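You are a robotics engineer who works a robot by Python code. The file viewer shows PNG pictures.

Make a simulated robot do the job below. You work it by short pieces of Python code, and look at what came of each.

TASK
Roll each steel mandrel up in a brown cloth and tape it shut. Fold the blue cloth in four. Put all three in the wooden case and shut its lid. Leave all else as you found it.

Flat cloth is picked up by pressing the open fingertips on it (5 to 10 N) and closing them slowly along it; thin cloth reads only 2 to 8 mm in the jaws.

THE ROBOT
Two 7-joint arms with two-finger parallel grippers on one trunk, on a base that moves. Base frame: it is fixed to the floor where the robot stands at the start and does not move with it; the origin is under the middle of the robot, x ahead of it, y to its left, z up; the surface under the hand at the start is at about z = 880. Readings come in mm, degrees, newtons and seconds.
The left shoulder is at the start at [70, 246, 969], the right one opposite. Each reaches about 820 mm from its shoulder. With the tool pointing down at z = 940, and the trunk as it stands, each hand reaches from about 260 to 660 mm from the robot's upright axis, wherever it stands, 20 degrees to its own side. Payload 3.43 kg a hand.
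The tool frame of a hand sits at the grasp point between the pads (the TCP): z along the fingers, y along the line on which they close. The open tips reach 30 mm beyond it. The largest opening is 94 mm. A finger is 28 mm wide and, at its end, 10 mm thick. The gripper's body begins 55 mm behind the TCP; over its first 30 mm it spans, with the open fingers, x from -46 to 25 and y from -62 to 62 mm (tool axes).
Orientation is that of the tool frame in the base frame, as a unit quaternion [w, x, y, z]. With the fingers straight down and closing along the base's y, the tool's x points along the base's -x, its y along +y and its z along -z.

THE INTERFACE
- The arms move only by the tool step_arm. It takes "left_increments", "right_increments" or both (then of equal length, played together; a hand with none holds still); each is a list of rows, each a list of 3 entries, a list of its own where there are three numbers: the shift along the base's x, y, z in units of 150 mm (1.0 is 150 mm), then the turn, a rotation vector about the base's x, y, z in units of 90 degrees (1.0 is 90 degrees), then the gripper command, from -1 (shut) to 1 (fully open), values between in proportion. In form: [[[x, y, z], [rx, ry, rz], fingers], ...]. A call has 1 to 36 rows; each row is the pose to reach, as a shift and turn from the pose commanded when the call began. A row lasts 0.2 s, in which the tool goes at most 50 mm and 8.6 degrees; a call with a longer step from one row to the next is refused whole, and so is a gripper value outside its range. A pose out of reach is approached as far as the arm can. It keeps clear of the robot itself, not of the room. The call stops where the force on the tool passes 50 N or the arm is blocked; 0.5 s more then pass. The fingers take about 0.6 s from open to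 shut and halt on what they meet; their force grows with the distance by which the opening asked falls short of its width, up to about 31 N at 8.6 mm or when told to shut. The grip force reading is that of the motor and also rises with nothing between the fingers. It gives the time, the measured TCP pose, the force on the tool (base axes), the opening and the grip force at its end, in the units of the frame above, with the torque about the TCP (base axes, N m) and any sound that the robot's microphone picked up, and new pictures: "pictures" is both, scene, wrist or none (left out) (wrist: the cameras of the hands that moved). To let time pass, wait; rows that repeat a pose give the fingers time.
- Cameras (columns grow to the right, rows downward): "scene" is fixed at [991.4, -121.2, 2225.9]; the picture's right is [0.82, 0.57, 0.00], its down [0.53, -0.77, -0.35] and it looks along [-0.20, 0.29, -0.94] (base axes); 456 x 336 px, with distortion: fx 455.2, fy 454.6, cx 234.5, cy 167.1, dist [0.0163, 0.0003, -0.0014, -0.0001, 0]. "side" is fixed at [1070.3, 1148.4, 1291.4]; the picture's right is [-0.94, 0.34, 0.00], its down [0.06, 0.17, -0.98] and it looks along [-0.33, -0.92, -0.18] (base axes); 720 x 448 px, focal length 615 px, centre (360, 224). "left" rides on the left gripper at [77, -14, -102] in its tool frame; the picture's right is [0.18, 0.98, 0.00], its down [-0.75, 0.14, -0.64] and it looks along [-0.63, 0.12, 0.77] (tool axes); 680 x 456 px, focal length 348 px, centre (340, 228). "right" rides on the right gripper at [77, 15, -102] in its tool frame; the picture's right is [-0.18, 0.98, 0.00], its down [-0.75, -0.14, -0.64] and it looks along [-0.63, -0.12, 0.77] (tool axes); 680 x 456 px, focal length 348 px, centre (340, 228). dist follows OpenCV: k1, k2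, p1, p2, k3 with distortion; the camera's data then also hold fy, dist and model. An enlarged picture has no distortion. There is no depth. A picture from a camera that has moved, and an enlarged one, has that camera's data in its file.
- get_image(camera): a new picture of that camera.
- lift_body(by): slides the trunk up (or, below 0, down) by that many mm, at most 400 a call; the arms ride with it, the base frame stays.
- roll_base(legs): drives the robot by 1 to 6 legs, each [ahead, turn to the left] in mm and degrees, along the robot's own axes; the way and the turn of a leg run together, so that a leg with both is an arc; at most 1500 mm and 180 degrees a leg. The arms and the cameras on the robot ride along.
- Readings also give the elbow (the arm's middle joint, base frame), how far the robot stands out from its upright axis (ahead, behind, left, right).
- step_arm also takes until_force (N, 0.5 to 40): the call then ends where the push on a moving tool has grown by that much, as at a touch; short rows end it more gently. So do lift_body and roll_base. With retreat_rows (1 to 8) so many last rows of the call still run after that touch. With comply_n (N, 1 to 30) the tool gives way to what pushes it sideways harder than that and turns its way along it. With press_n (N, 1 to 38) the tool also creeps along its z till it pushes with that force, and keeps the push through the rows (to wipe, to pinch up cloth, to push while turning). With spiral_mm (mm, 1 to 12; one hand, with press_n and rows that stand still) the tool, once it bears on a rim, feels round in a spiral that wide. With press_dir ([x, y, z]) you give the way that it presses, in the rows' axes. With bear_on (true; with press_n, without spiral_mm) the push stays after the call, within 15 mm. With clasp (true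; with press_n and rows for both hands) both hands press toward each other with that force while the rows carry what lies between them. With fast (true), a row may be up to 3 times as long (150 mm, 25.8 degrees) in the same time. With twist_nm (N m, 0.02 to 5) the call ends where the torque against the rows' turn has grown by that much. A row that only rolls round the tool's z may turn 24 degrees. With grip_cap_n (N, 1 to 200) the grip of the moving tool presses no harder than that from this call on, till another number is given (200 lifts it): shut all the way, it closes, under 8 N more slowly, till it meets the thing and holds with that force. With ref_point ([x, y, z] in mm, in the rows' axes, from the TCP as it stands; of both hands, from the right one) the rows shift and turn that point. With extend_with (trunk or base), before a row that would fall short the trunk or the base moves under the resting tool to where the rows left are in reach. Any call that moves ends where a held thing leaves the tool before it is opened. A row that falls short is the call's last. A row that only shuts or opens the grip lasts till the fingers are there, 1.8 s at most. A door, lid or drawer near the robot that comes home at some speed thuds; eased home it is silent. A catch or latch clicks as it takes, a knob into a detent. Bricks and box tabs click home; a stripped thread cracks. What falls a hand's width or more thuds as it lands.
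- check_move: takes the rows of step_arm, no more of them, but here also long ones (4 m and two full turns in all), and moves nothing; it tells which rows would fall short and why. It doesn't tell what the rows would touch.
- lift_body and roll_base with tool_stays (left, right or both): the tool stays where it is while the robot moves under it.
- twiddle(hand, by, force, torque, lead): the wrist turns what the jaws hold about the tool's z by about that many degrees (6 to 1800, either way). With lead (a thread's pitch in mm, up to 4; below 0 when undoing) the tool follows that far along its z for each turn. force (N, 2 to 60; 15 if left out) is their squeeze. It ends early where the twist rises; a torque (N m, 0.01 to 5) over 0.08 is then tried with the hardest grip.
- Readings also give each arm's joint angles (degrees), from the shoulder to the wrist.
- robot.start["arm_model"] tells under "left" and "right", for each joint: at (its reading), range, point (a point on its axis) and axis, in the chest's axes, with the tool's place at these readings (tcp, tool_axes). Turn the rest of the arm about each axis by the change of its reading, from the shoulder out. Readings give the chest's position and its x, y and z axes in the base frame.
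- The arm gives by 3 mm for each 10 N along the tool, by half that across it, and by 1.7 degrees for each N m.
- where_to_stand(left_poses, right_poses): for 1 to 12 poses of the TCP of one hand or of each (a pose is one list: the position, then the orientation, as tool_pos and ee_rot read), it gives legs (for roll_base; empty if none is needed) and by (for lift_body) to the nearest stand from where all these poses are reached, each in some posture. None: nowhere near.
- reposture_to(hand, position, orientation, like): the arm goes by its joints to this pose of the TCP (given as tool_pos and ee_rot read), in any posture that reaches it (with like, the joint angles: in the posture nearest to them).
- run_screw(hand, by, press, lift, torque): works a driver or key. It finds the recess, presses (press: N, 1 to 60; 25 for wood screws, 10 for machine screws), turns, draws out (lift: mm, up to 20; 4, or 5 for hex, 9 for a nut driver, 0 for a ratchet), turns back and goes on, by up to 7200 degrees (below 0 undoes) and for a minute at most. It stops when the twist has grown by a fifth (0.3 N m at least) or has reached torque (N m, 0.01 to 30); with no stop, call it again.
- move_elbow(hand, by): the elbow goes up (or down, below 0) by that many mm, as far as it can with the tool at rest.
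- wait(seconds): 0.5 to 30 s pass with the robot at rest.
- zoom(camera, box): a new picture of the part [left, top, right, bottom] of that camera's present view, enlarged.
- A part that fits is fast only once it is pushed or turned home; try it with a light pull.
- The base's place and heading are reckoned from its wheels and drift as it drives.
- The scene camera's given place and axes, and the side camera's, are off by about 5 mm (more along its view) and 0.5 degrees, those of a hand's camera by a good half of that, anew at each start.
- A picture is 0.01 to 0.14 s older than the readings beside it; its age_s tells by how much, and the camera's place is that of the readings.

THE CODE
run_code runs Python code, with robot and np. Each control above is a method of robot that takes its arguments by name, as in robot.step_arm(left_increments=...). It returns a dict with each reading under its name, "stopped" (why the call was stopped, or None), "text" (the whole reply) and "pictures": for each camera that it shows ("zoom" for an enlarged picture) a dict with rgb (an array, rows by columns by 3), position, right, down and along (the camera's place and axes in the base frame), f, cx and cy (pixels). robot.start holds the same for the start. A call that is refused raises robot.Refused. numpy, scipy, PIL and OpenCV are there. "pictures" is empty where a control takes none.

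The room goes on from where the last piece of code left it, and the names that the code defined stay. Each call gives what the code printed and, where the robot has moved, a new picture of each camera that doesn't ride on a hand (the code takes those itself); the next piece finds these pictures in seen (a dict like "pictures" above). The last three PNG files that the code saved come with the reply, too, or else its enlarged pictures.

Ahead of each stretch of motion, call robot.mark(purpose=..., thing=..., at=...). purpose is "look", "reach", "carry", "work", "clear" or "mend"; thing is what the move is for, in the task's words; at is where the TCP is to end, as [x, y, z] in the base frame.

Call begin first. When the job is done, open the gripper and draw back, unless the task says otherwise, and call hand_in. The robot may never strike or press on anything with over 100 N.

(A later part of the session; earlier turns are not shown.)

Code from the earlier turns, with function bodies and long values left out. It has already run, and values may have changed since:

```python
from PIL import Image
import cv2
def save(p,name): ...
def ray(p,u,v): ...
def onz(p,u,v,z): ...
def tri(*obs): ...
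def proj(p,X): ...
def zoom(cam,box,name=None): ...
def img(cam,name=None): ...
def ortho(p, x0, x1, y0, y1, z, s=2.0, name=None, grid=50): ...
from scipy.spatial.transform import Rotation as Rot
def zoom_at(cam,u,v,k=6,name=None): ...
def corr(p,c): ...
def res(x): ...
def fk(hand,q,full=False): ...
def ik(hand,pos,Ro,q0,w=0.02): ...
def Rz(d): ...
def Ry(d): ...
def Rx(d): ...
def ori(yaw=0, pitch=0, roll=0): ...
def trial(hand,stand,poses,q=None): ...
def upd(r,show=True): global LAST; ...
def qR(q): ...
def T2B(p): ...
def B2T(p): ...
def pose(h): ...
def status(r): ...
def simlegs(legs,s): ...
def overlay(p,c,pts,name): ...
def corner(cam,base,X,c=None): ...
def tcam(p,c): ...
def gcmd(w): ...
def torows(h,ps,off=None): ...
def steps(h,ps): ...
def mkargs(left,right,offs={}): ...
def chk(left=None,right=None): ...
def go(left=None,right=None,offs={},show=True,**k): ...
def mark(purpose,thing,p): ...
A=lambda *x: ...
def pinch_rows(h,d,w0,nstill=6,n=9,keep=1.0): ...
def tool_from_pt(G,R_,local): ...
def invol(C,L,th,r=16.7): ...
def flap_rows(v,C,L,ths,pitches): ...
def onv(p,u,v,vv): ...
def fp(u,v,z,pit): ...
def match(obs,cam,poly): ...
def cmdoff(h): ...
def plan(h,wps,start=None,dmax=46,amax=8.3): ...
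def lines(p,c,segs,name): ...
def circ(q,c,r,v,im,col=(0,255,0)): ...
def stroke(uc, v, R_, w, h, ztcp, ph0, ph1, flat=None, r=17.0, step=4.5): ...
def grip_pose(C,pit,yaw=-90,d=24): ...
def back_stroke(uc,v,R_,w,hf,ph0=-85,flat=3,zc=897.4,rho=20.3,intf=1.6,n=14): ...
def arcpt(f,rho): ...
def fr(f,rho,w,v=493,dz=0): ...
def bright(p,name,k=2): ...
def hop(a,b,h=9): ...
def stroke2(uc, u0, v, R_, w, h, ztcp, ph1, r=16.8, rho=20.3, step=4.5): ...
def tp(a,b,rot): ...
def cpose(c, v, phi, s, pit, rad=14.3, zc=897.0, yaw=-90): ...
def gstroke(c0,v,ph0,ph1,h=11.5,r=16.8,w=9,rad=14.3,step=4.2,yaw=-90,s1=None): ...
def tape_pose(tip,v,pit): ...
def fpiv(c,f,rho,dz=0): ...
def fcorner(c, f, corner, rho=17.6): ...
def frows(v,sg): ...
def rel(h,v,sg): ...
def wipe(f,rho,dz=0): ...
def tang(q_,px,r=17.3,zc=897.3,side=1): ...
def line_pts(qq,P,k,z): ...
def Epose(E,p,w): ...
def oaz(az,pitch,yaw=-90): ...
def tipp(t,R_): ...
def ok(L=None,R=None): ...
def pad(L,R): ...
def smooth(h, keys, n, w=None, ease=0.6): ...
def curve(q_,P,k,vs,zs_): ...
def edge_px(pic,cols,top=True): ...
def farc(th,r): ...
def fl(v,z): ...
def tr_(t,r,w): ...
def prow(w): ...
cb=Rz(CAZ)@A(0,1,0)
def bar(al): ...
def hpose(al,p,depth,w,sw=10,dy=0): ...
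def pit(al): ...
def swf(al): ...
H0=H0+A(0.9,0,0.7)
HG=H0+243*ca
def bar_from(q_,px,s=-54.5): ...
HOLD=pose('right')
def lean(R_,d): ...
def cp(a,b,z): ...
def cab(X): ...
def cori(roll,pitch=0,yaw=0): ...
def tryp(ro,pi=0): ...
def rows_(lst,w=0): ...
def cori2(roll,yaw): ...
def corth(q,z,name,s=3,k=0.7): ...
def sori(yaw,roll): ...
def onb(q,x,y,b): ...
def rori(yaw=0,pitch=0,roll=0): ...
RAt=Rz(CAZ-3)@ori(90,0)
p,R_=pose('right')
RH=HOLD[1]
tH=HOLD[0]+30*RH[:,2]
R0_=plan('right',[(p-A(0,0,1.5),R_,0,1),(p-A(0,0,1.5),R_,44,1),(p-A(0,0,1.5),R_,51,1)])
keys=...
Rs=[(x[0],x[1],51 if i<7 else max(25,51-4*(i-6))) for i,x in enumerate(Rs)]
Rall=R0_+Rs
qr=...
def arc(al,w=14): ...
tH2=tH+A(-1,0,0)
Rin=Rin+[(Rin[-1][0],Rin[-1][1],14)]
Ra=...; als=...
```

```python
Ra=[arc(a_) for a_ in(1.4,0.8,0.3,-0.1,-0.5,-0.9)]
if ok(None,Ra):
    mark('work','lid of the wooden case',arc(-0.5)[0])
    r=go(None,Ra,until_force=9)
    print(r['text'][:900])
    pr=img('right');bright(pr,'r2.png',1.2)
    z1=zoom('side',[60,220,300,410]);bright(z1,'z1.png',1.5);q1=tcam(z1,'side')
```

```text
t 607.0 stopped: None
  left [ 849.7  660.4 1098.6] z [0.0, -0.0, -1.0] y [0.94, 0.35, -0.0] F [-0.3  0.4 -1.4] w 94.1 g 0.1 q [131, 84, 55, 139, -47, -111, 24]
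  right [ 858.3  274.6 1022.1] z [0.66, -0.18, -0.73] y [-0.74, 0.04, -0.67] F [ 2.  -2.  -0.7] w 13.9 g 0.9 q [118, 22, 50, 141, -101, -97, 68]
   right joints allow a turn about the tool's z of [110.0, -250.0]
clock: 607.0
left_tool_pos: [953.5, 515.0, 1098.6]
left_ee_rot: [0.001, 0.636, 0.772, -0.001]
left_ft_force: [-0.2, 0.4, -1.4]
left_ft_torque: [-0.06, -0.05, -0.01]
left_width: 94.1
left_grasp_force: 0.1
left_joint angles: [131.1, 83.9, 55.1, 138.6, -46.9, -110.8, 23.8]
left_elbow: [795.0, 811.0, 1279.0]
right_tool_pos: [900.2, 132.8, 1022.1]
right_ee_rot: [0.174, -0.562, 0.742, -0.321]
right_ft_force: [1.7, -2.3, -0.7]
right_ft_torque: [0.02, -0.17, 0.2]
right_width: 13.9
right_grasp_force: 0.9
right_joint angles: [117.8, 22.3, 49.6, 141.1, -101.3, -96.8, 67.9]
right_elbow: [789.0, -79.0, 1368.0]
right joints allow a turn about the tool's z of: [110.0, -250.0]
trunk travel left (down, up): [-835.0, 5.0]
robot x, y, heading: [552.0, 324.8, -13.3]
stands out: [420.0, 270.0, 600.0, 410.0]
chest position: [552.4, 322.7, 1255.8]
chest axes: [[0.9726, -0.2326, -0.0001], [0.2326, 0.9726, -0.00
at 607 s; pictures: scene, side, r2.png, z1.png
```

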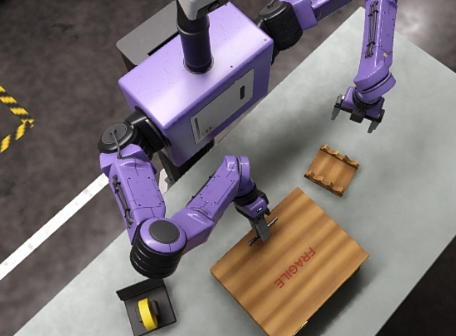

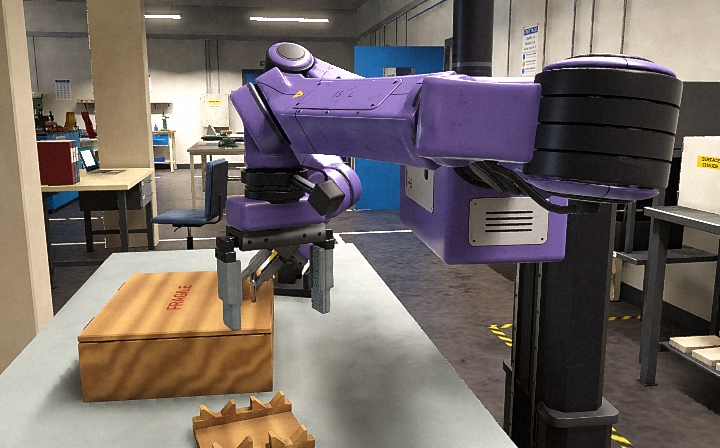

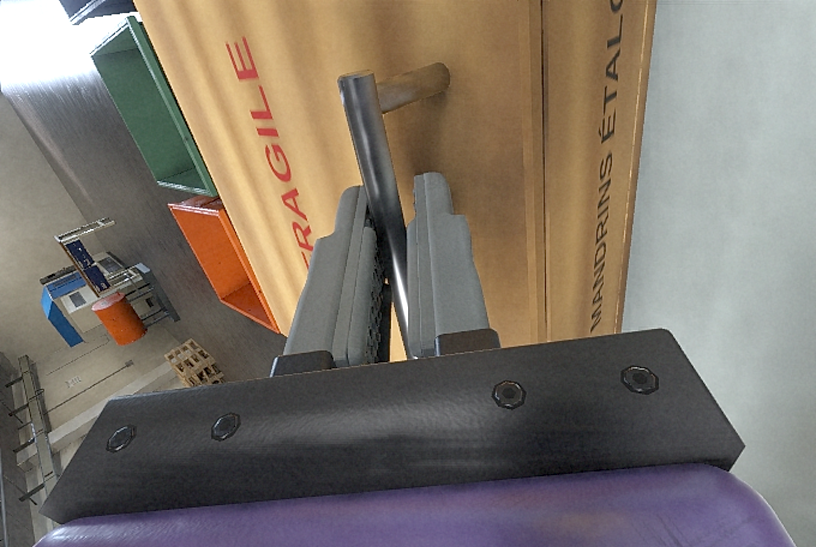

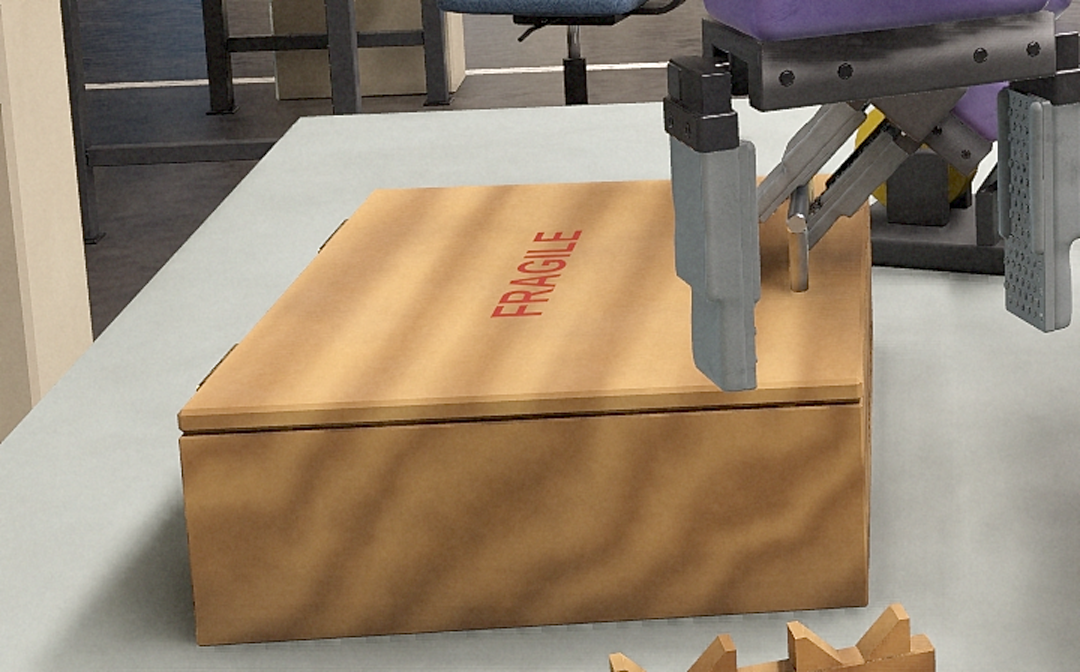

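```python
h1=hpose(0,41,18,22,sw=-8);h2=hpose(0,37,6,24,sw=-8);h3=hpose(0,33,-12,24,sw=-7);h4=hpose(0,29,-40,24,sw=-5)
T=lambda h:h[0]+30*h[1][:,2]
keys=[(T(h2),h2[1]),(T(h3),h3[1]),(T(h4),h4[1]),((845,200,1095),ori(84,18)),((835,70,1120),ori(75,4))]
Rs=smooth('right',keys,17,ease=0.8)
Rs=[(x[0],x[1],23 if np.linalg.norm(T(x)-bar(0))<35 else None) for x in Rs]
k0=max(i for i,x in enumerate(Rs) if x[2] is not None)
Rs=[(x[0],x[1],23 if i<=k0 else min(94,23+12*(i-k0))) for i,x in enumerate(Rs)]
Rall=[(h1[0],h1[1],23)]+Rs[1:]
for x in Rall: print(np.round(T(x)),x[2],round(float((bar(0)-x[0])@x[1][:,1]),1),round(float((T(x)-bar(0))@x[1][:,2]),1))
print(max(np.linalg.norm(a[0]-b[0]) for a,b in zip(Rall,Rall[1:])),ok(None,Rall))
```

```text
[ 877.  269. 1004.] 23 0.0 18.0
[ 873.  271. 1007.] 23 -0.6 12.2
[ 868.  272. 1014.] 23 0.1 3.5
[ 861.  274. 1025.] 23 0.0 -9.5
[ 851.  276. 1041.] 23 -0.6 -28.8
[ 846.  275. 1058.] 35 1.9 -45.5
[ 846.  257. 1074.] 47 6.5 -58.5
[ 845.  225. 1087.] 59 10.6 -71.1
[ 845.  194. 1097.] 71 12.7 -82.3
[ 844.  167. 1105.] 83 15.7 -90.0
[ 842.  142. 1111.] 94 18.7 -96.3
[ 840.  119. 1115.] 94 21.6 -100.6
[ 838.  101. 1118.] 94 24.2 -103.1
[ 837.   88. 1119.] 94 26.4 -104.2
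[ 836.   79. 1120.] 94 28.0 -104.7
[ 835.   74. 1120.] 94 29.1 -104.8
[ 835.   70. 1120.] 94 29.9 -104.9
right hand would fall short: row 7, 8, 9 (row 7: joint 4 at its end (1 is at the shoulder); short by 18.0 mm and 2.0 degrees; another posture of the arm reaches the last pose; with extend_with the robot looks for a place from which the rows are in reach)
36.20898441887005 False
at 607 s; pictures: scene, side
```

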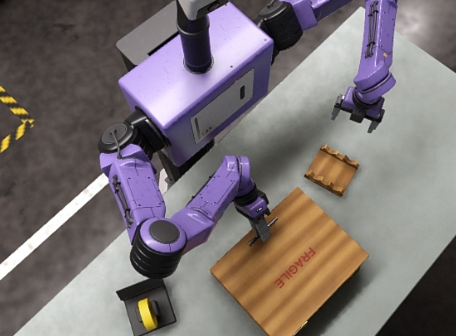

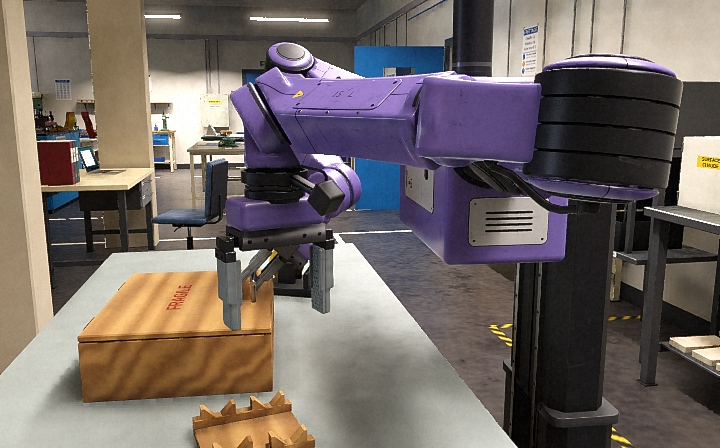

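```python
h2=hpose(0,36,6,24,sw=-8);h3=hpose(0,30,-12,24,sw=-7);h4=hpose(0,22,-42,24,sw=-5)
keys=[(T(h2),h2[1]),(T(h3),h3[1]),(T(h4),h4[1]),((862,215,1105),ori(84,7)),((845,80,1130),ori(75,0))]
Rs=smooth('right',keys,17,ease=0.8)
k0=max(i for i,x in enumerate(Rs) if np.linalg.norm(T(x)-bar(0))<35)
Rs=[(x[0],x[1],23 if i<=k0 else min(94,23+12*(i-k0))) for i,x in enumerate(Rs)]
Rall=[(h1[0],h1[1],23)]+Rs[1:]
print([(x[2],round(float((bar(0)-x[0])@x[1][:,1]),1),round(float((T(x)-bar(0))@x[1][:,2]),1)) for x in Rall[:8]])
print([round(Rot.from_matrix(a[1]@b[1].T).magnitude()*57.3,1) for a,b in zip([pose('right')]+Rall,Rall)])
if ok(None,Rall):
    mark('clear','lid of the wooden case',Rall[-1][0])
    r=go(None,Rall)
    z1=zoom('side',[60,220,340,448]);bright(z1,'z1.png',1.5);q1=tcam(z1,'side')
    z2=zoom('scene',[100,120,400,336]);bright(z2,'z2.png',2);q2=tcam(z2,'scene')
    pr=img('right');bright(pr,'r2.png',1.2)
```

```text
[(23, 0.0, 18.0), (23, -0.6, 12.2), (23, 0.1, 3.6), (23, -0.0, -9.4), (23, -0.2, -28.1), (35, 1.3, -47.1), (47, 7.8, -63.6), (59, 13.4, -79.8)]
[1.2, 2.5, 3.4, 4.4, 5.0, 5.6, 5.3, 5.8, 4.2, 2.4, 2.2, 1.8, 1.5, 1.1, 0.7, 0.4, 0.3]
t 610.8 stopped: None
  left [ 849.6  660.2 1098.7] z [0.0, -0.0, -1.0] y [0.94, 0.35, -0.0] F [-0.4  0.5 -1.3] w 94.1 g 0.1 q [131, 84, 55, 139, -47, -111, 24]
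  right [ 844.9   79.6 1159.4] z [-0.0, 0.0, -1.0] y [-0.97, 0.25, 0.0] F [-0.4  0.7 -0.4] w 94.1 g 0.1 q [139, 78, 56, 127, -34, -118, 8]
   right joints allow a turn about the tool's z of [170.0, -180.0]
at 611 s; pictures: scene, side, z1.png, z2.png, r2.png
```

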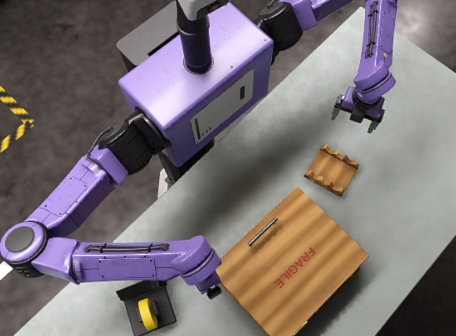

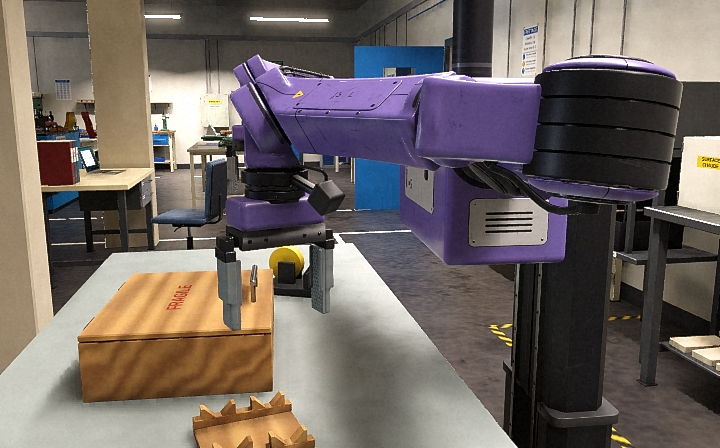

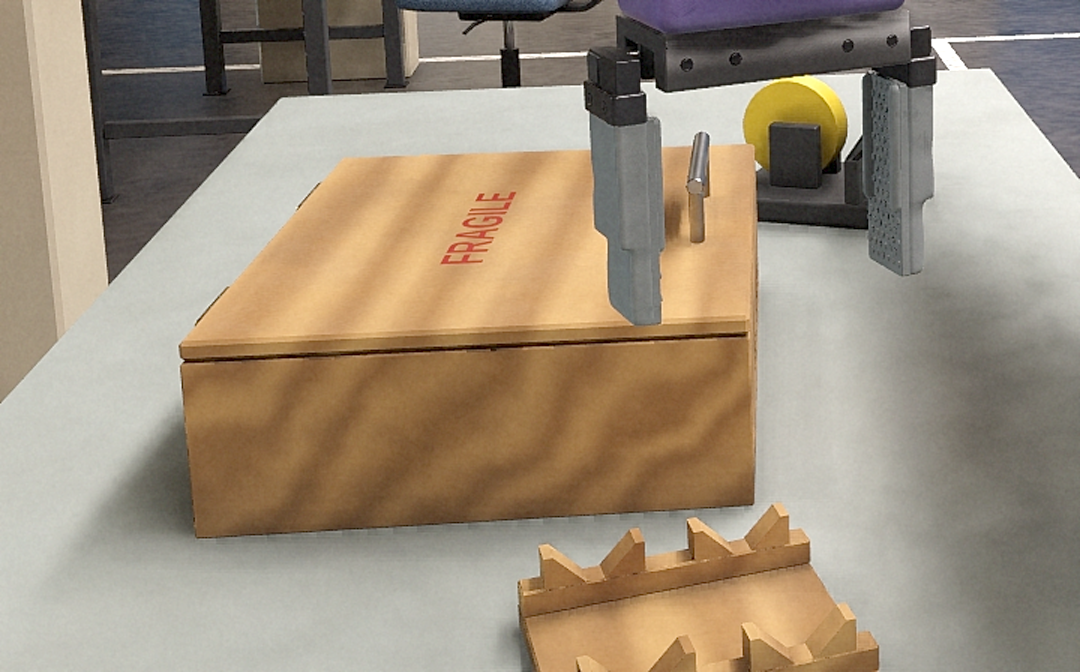

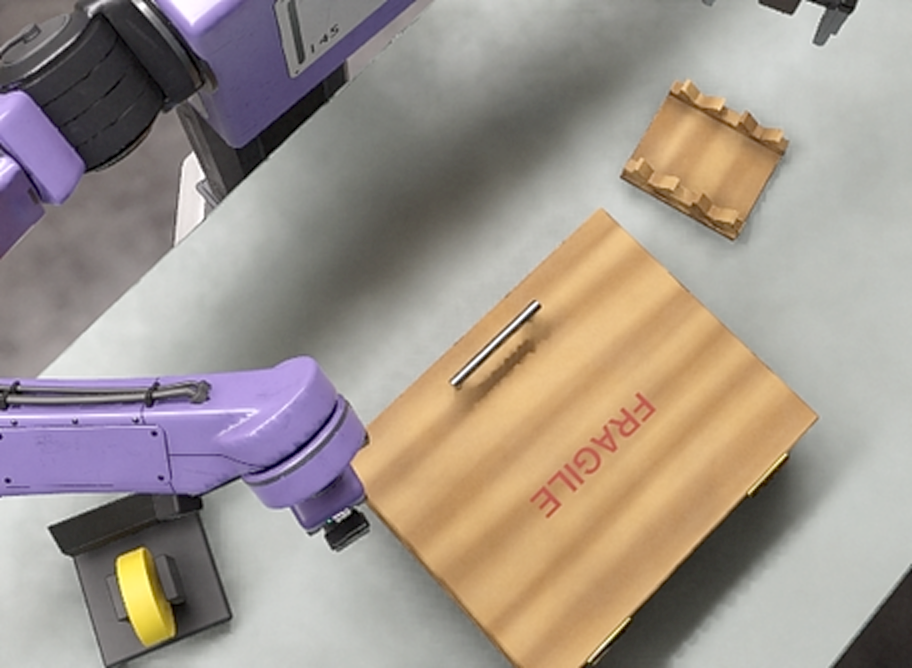

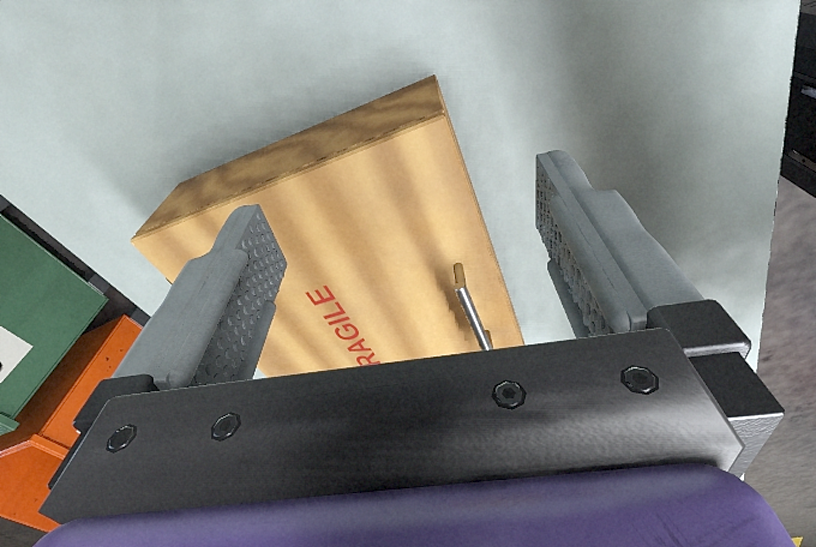

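```python
s0=robot.start['pictures']['scene']['rgb'];s1=img('scene')['rgb']
Image.fromarray(cv2.resize(np.hstack([s0,s1]),None,fx=1.6,fy=1.6,interpolation=cv2.INTER_CUBIC)).save('cmp.png')
if 'side' in robot.start['pictures']:
    d0=robot.start['pictures']['side']['rgb'];d1=img('side')['rgb']
    Image.fromarray(cv2.resize(np.hstack([d0[230:448,40:380],d1[230:448,40:380]]),None,fx=2.1,fy=2.1,interpolation=cv2.INTER_CUBIC)).save('cmp2.png')
```

```text
at 611 s; pictures: cmp.png, cmp2.png
```

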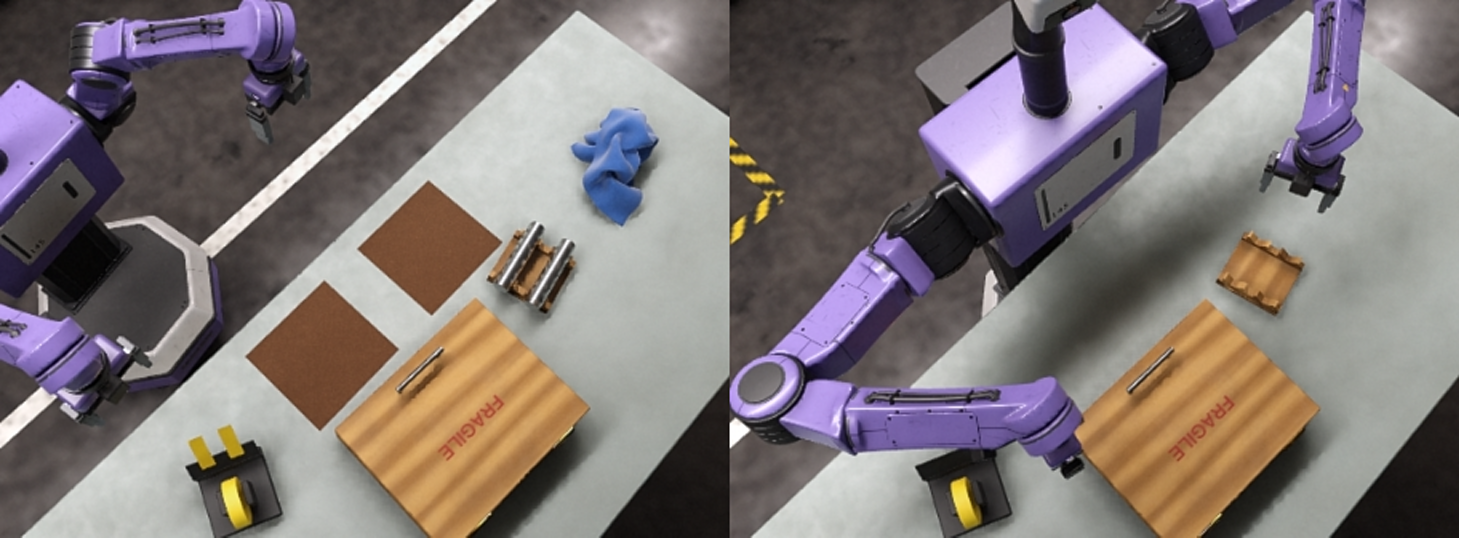

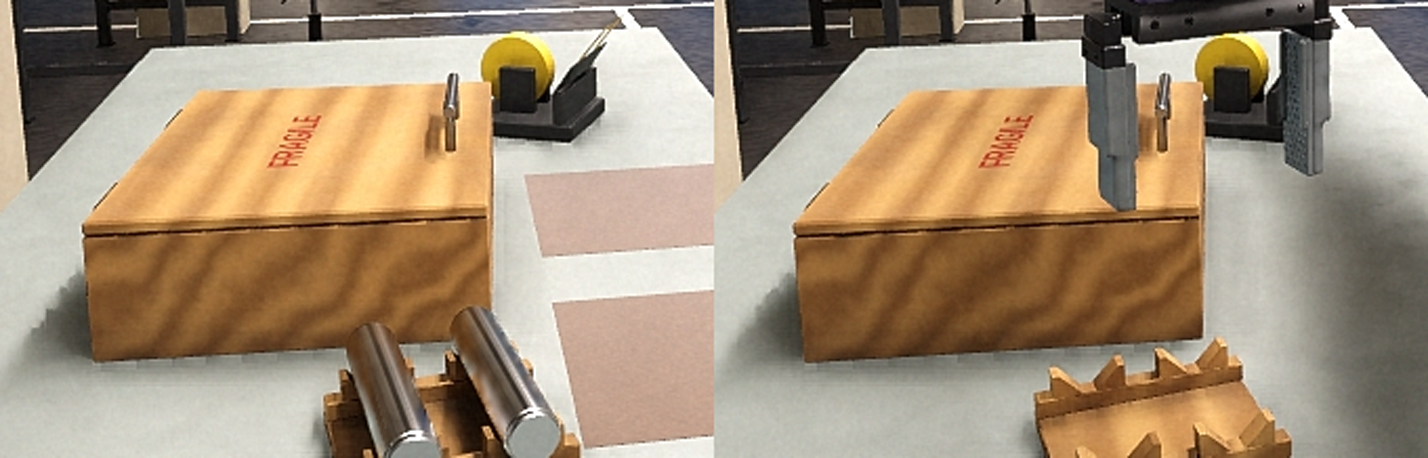

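Request:
hand_in()

```text
Handed in.
```

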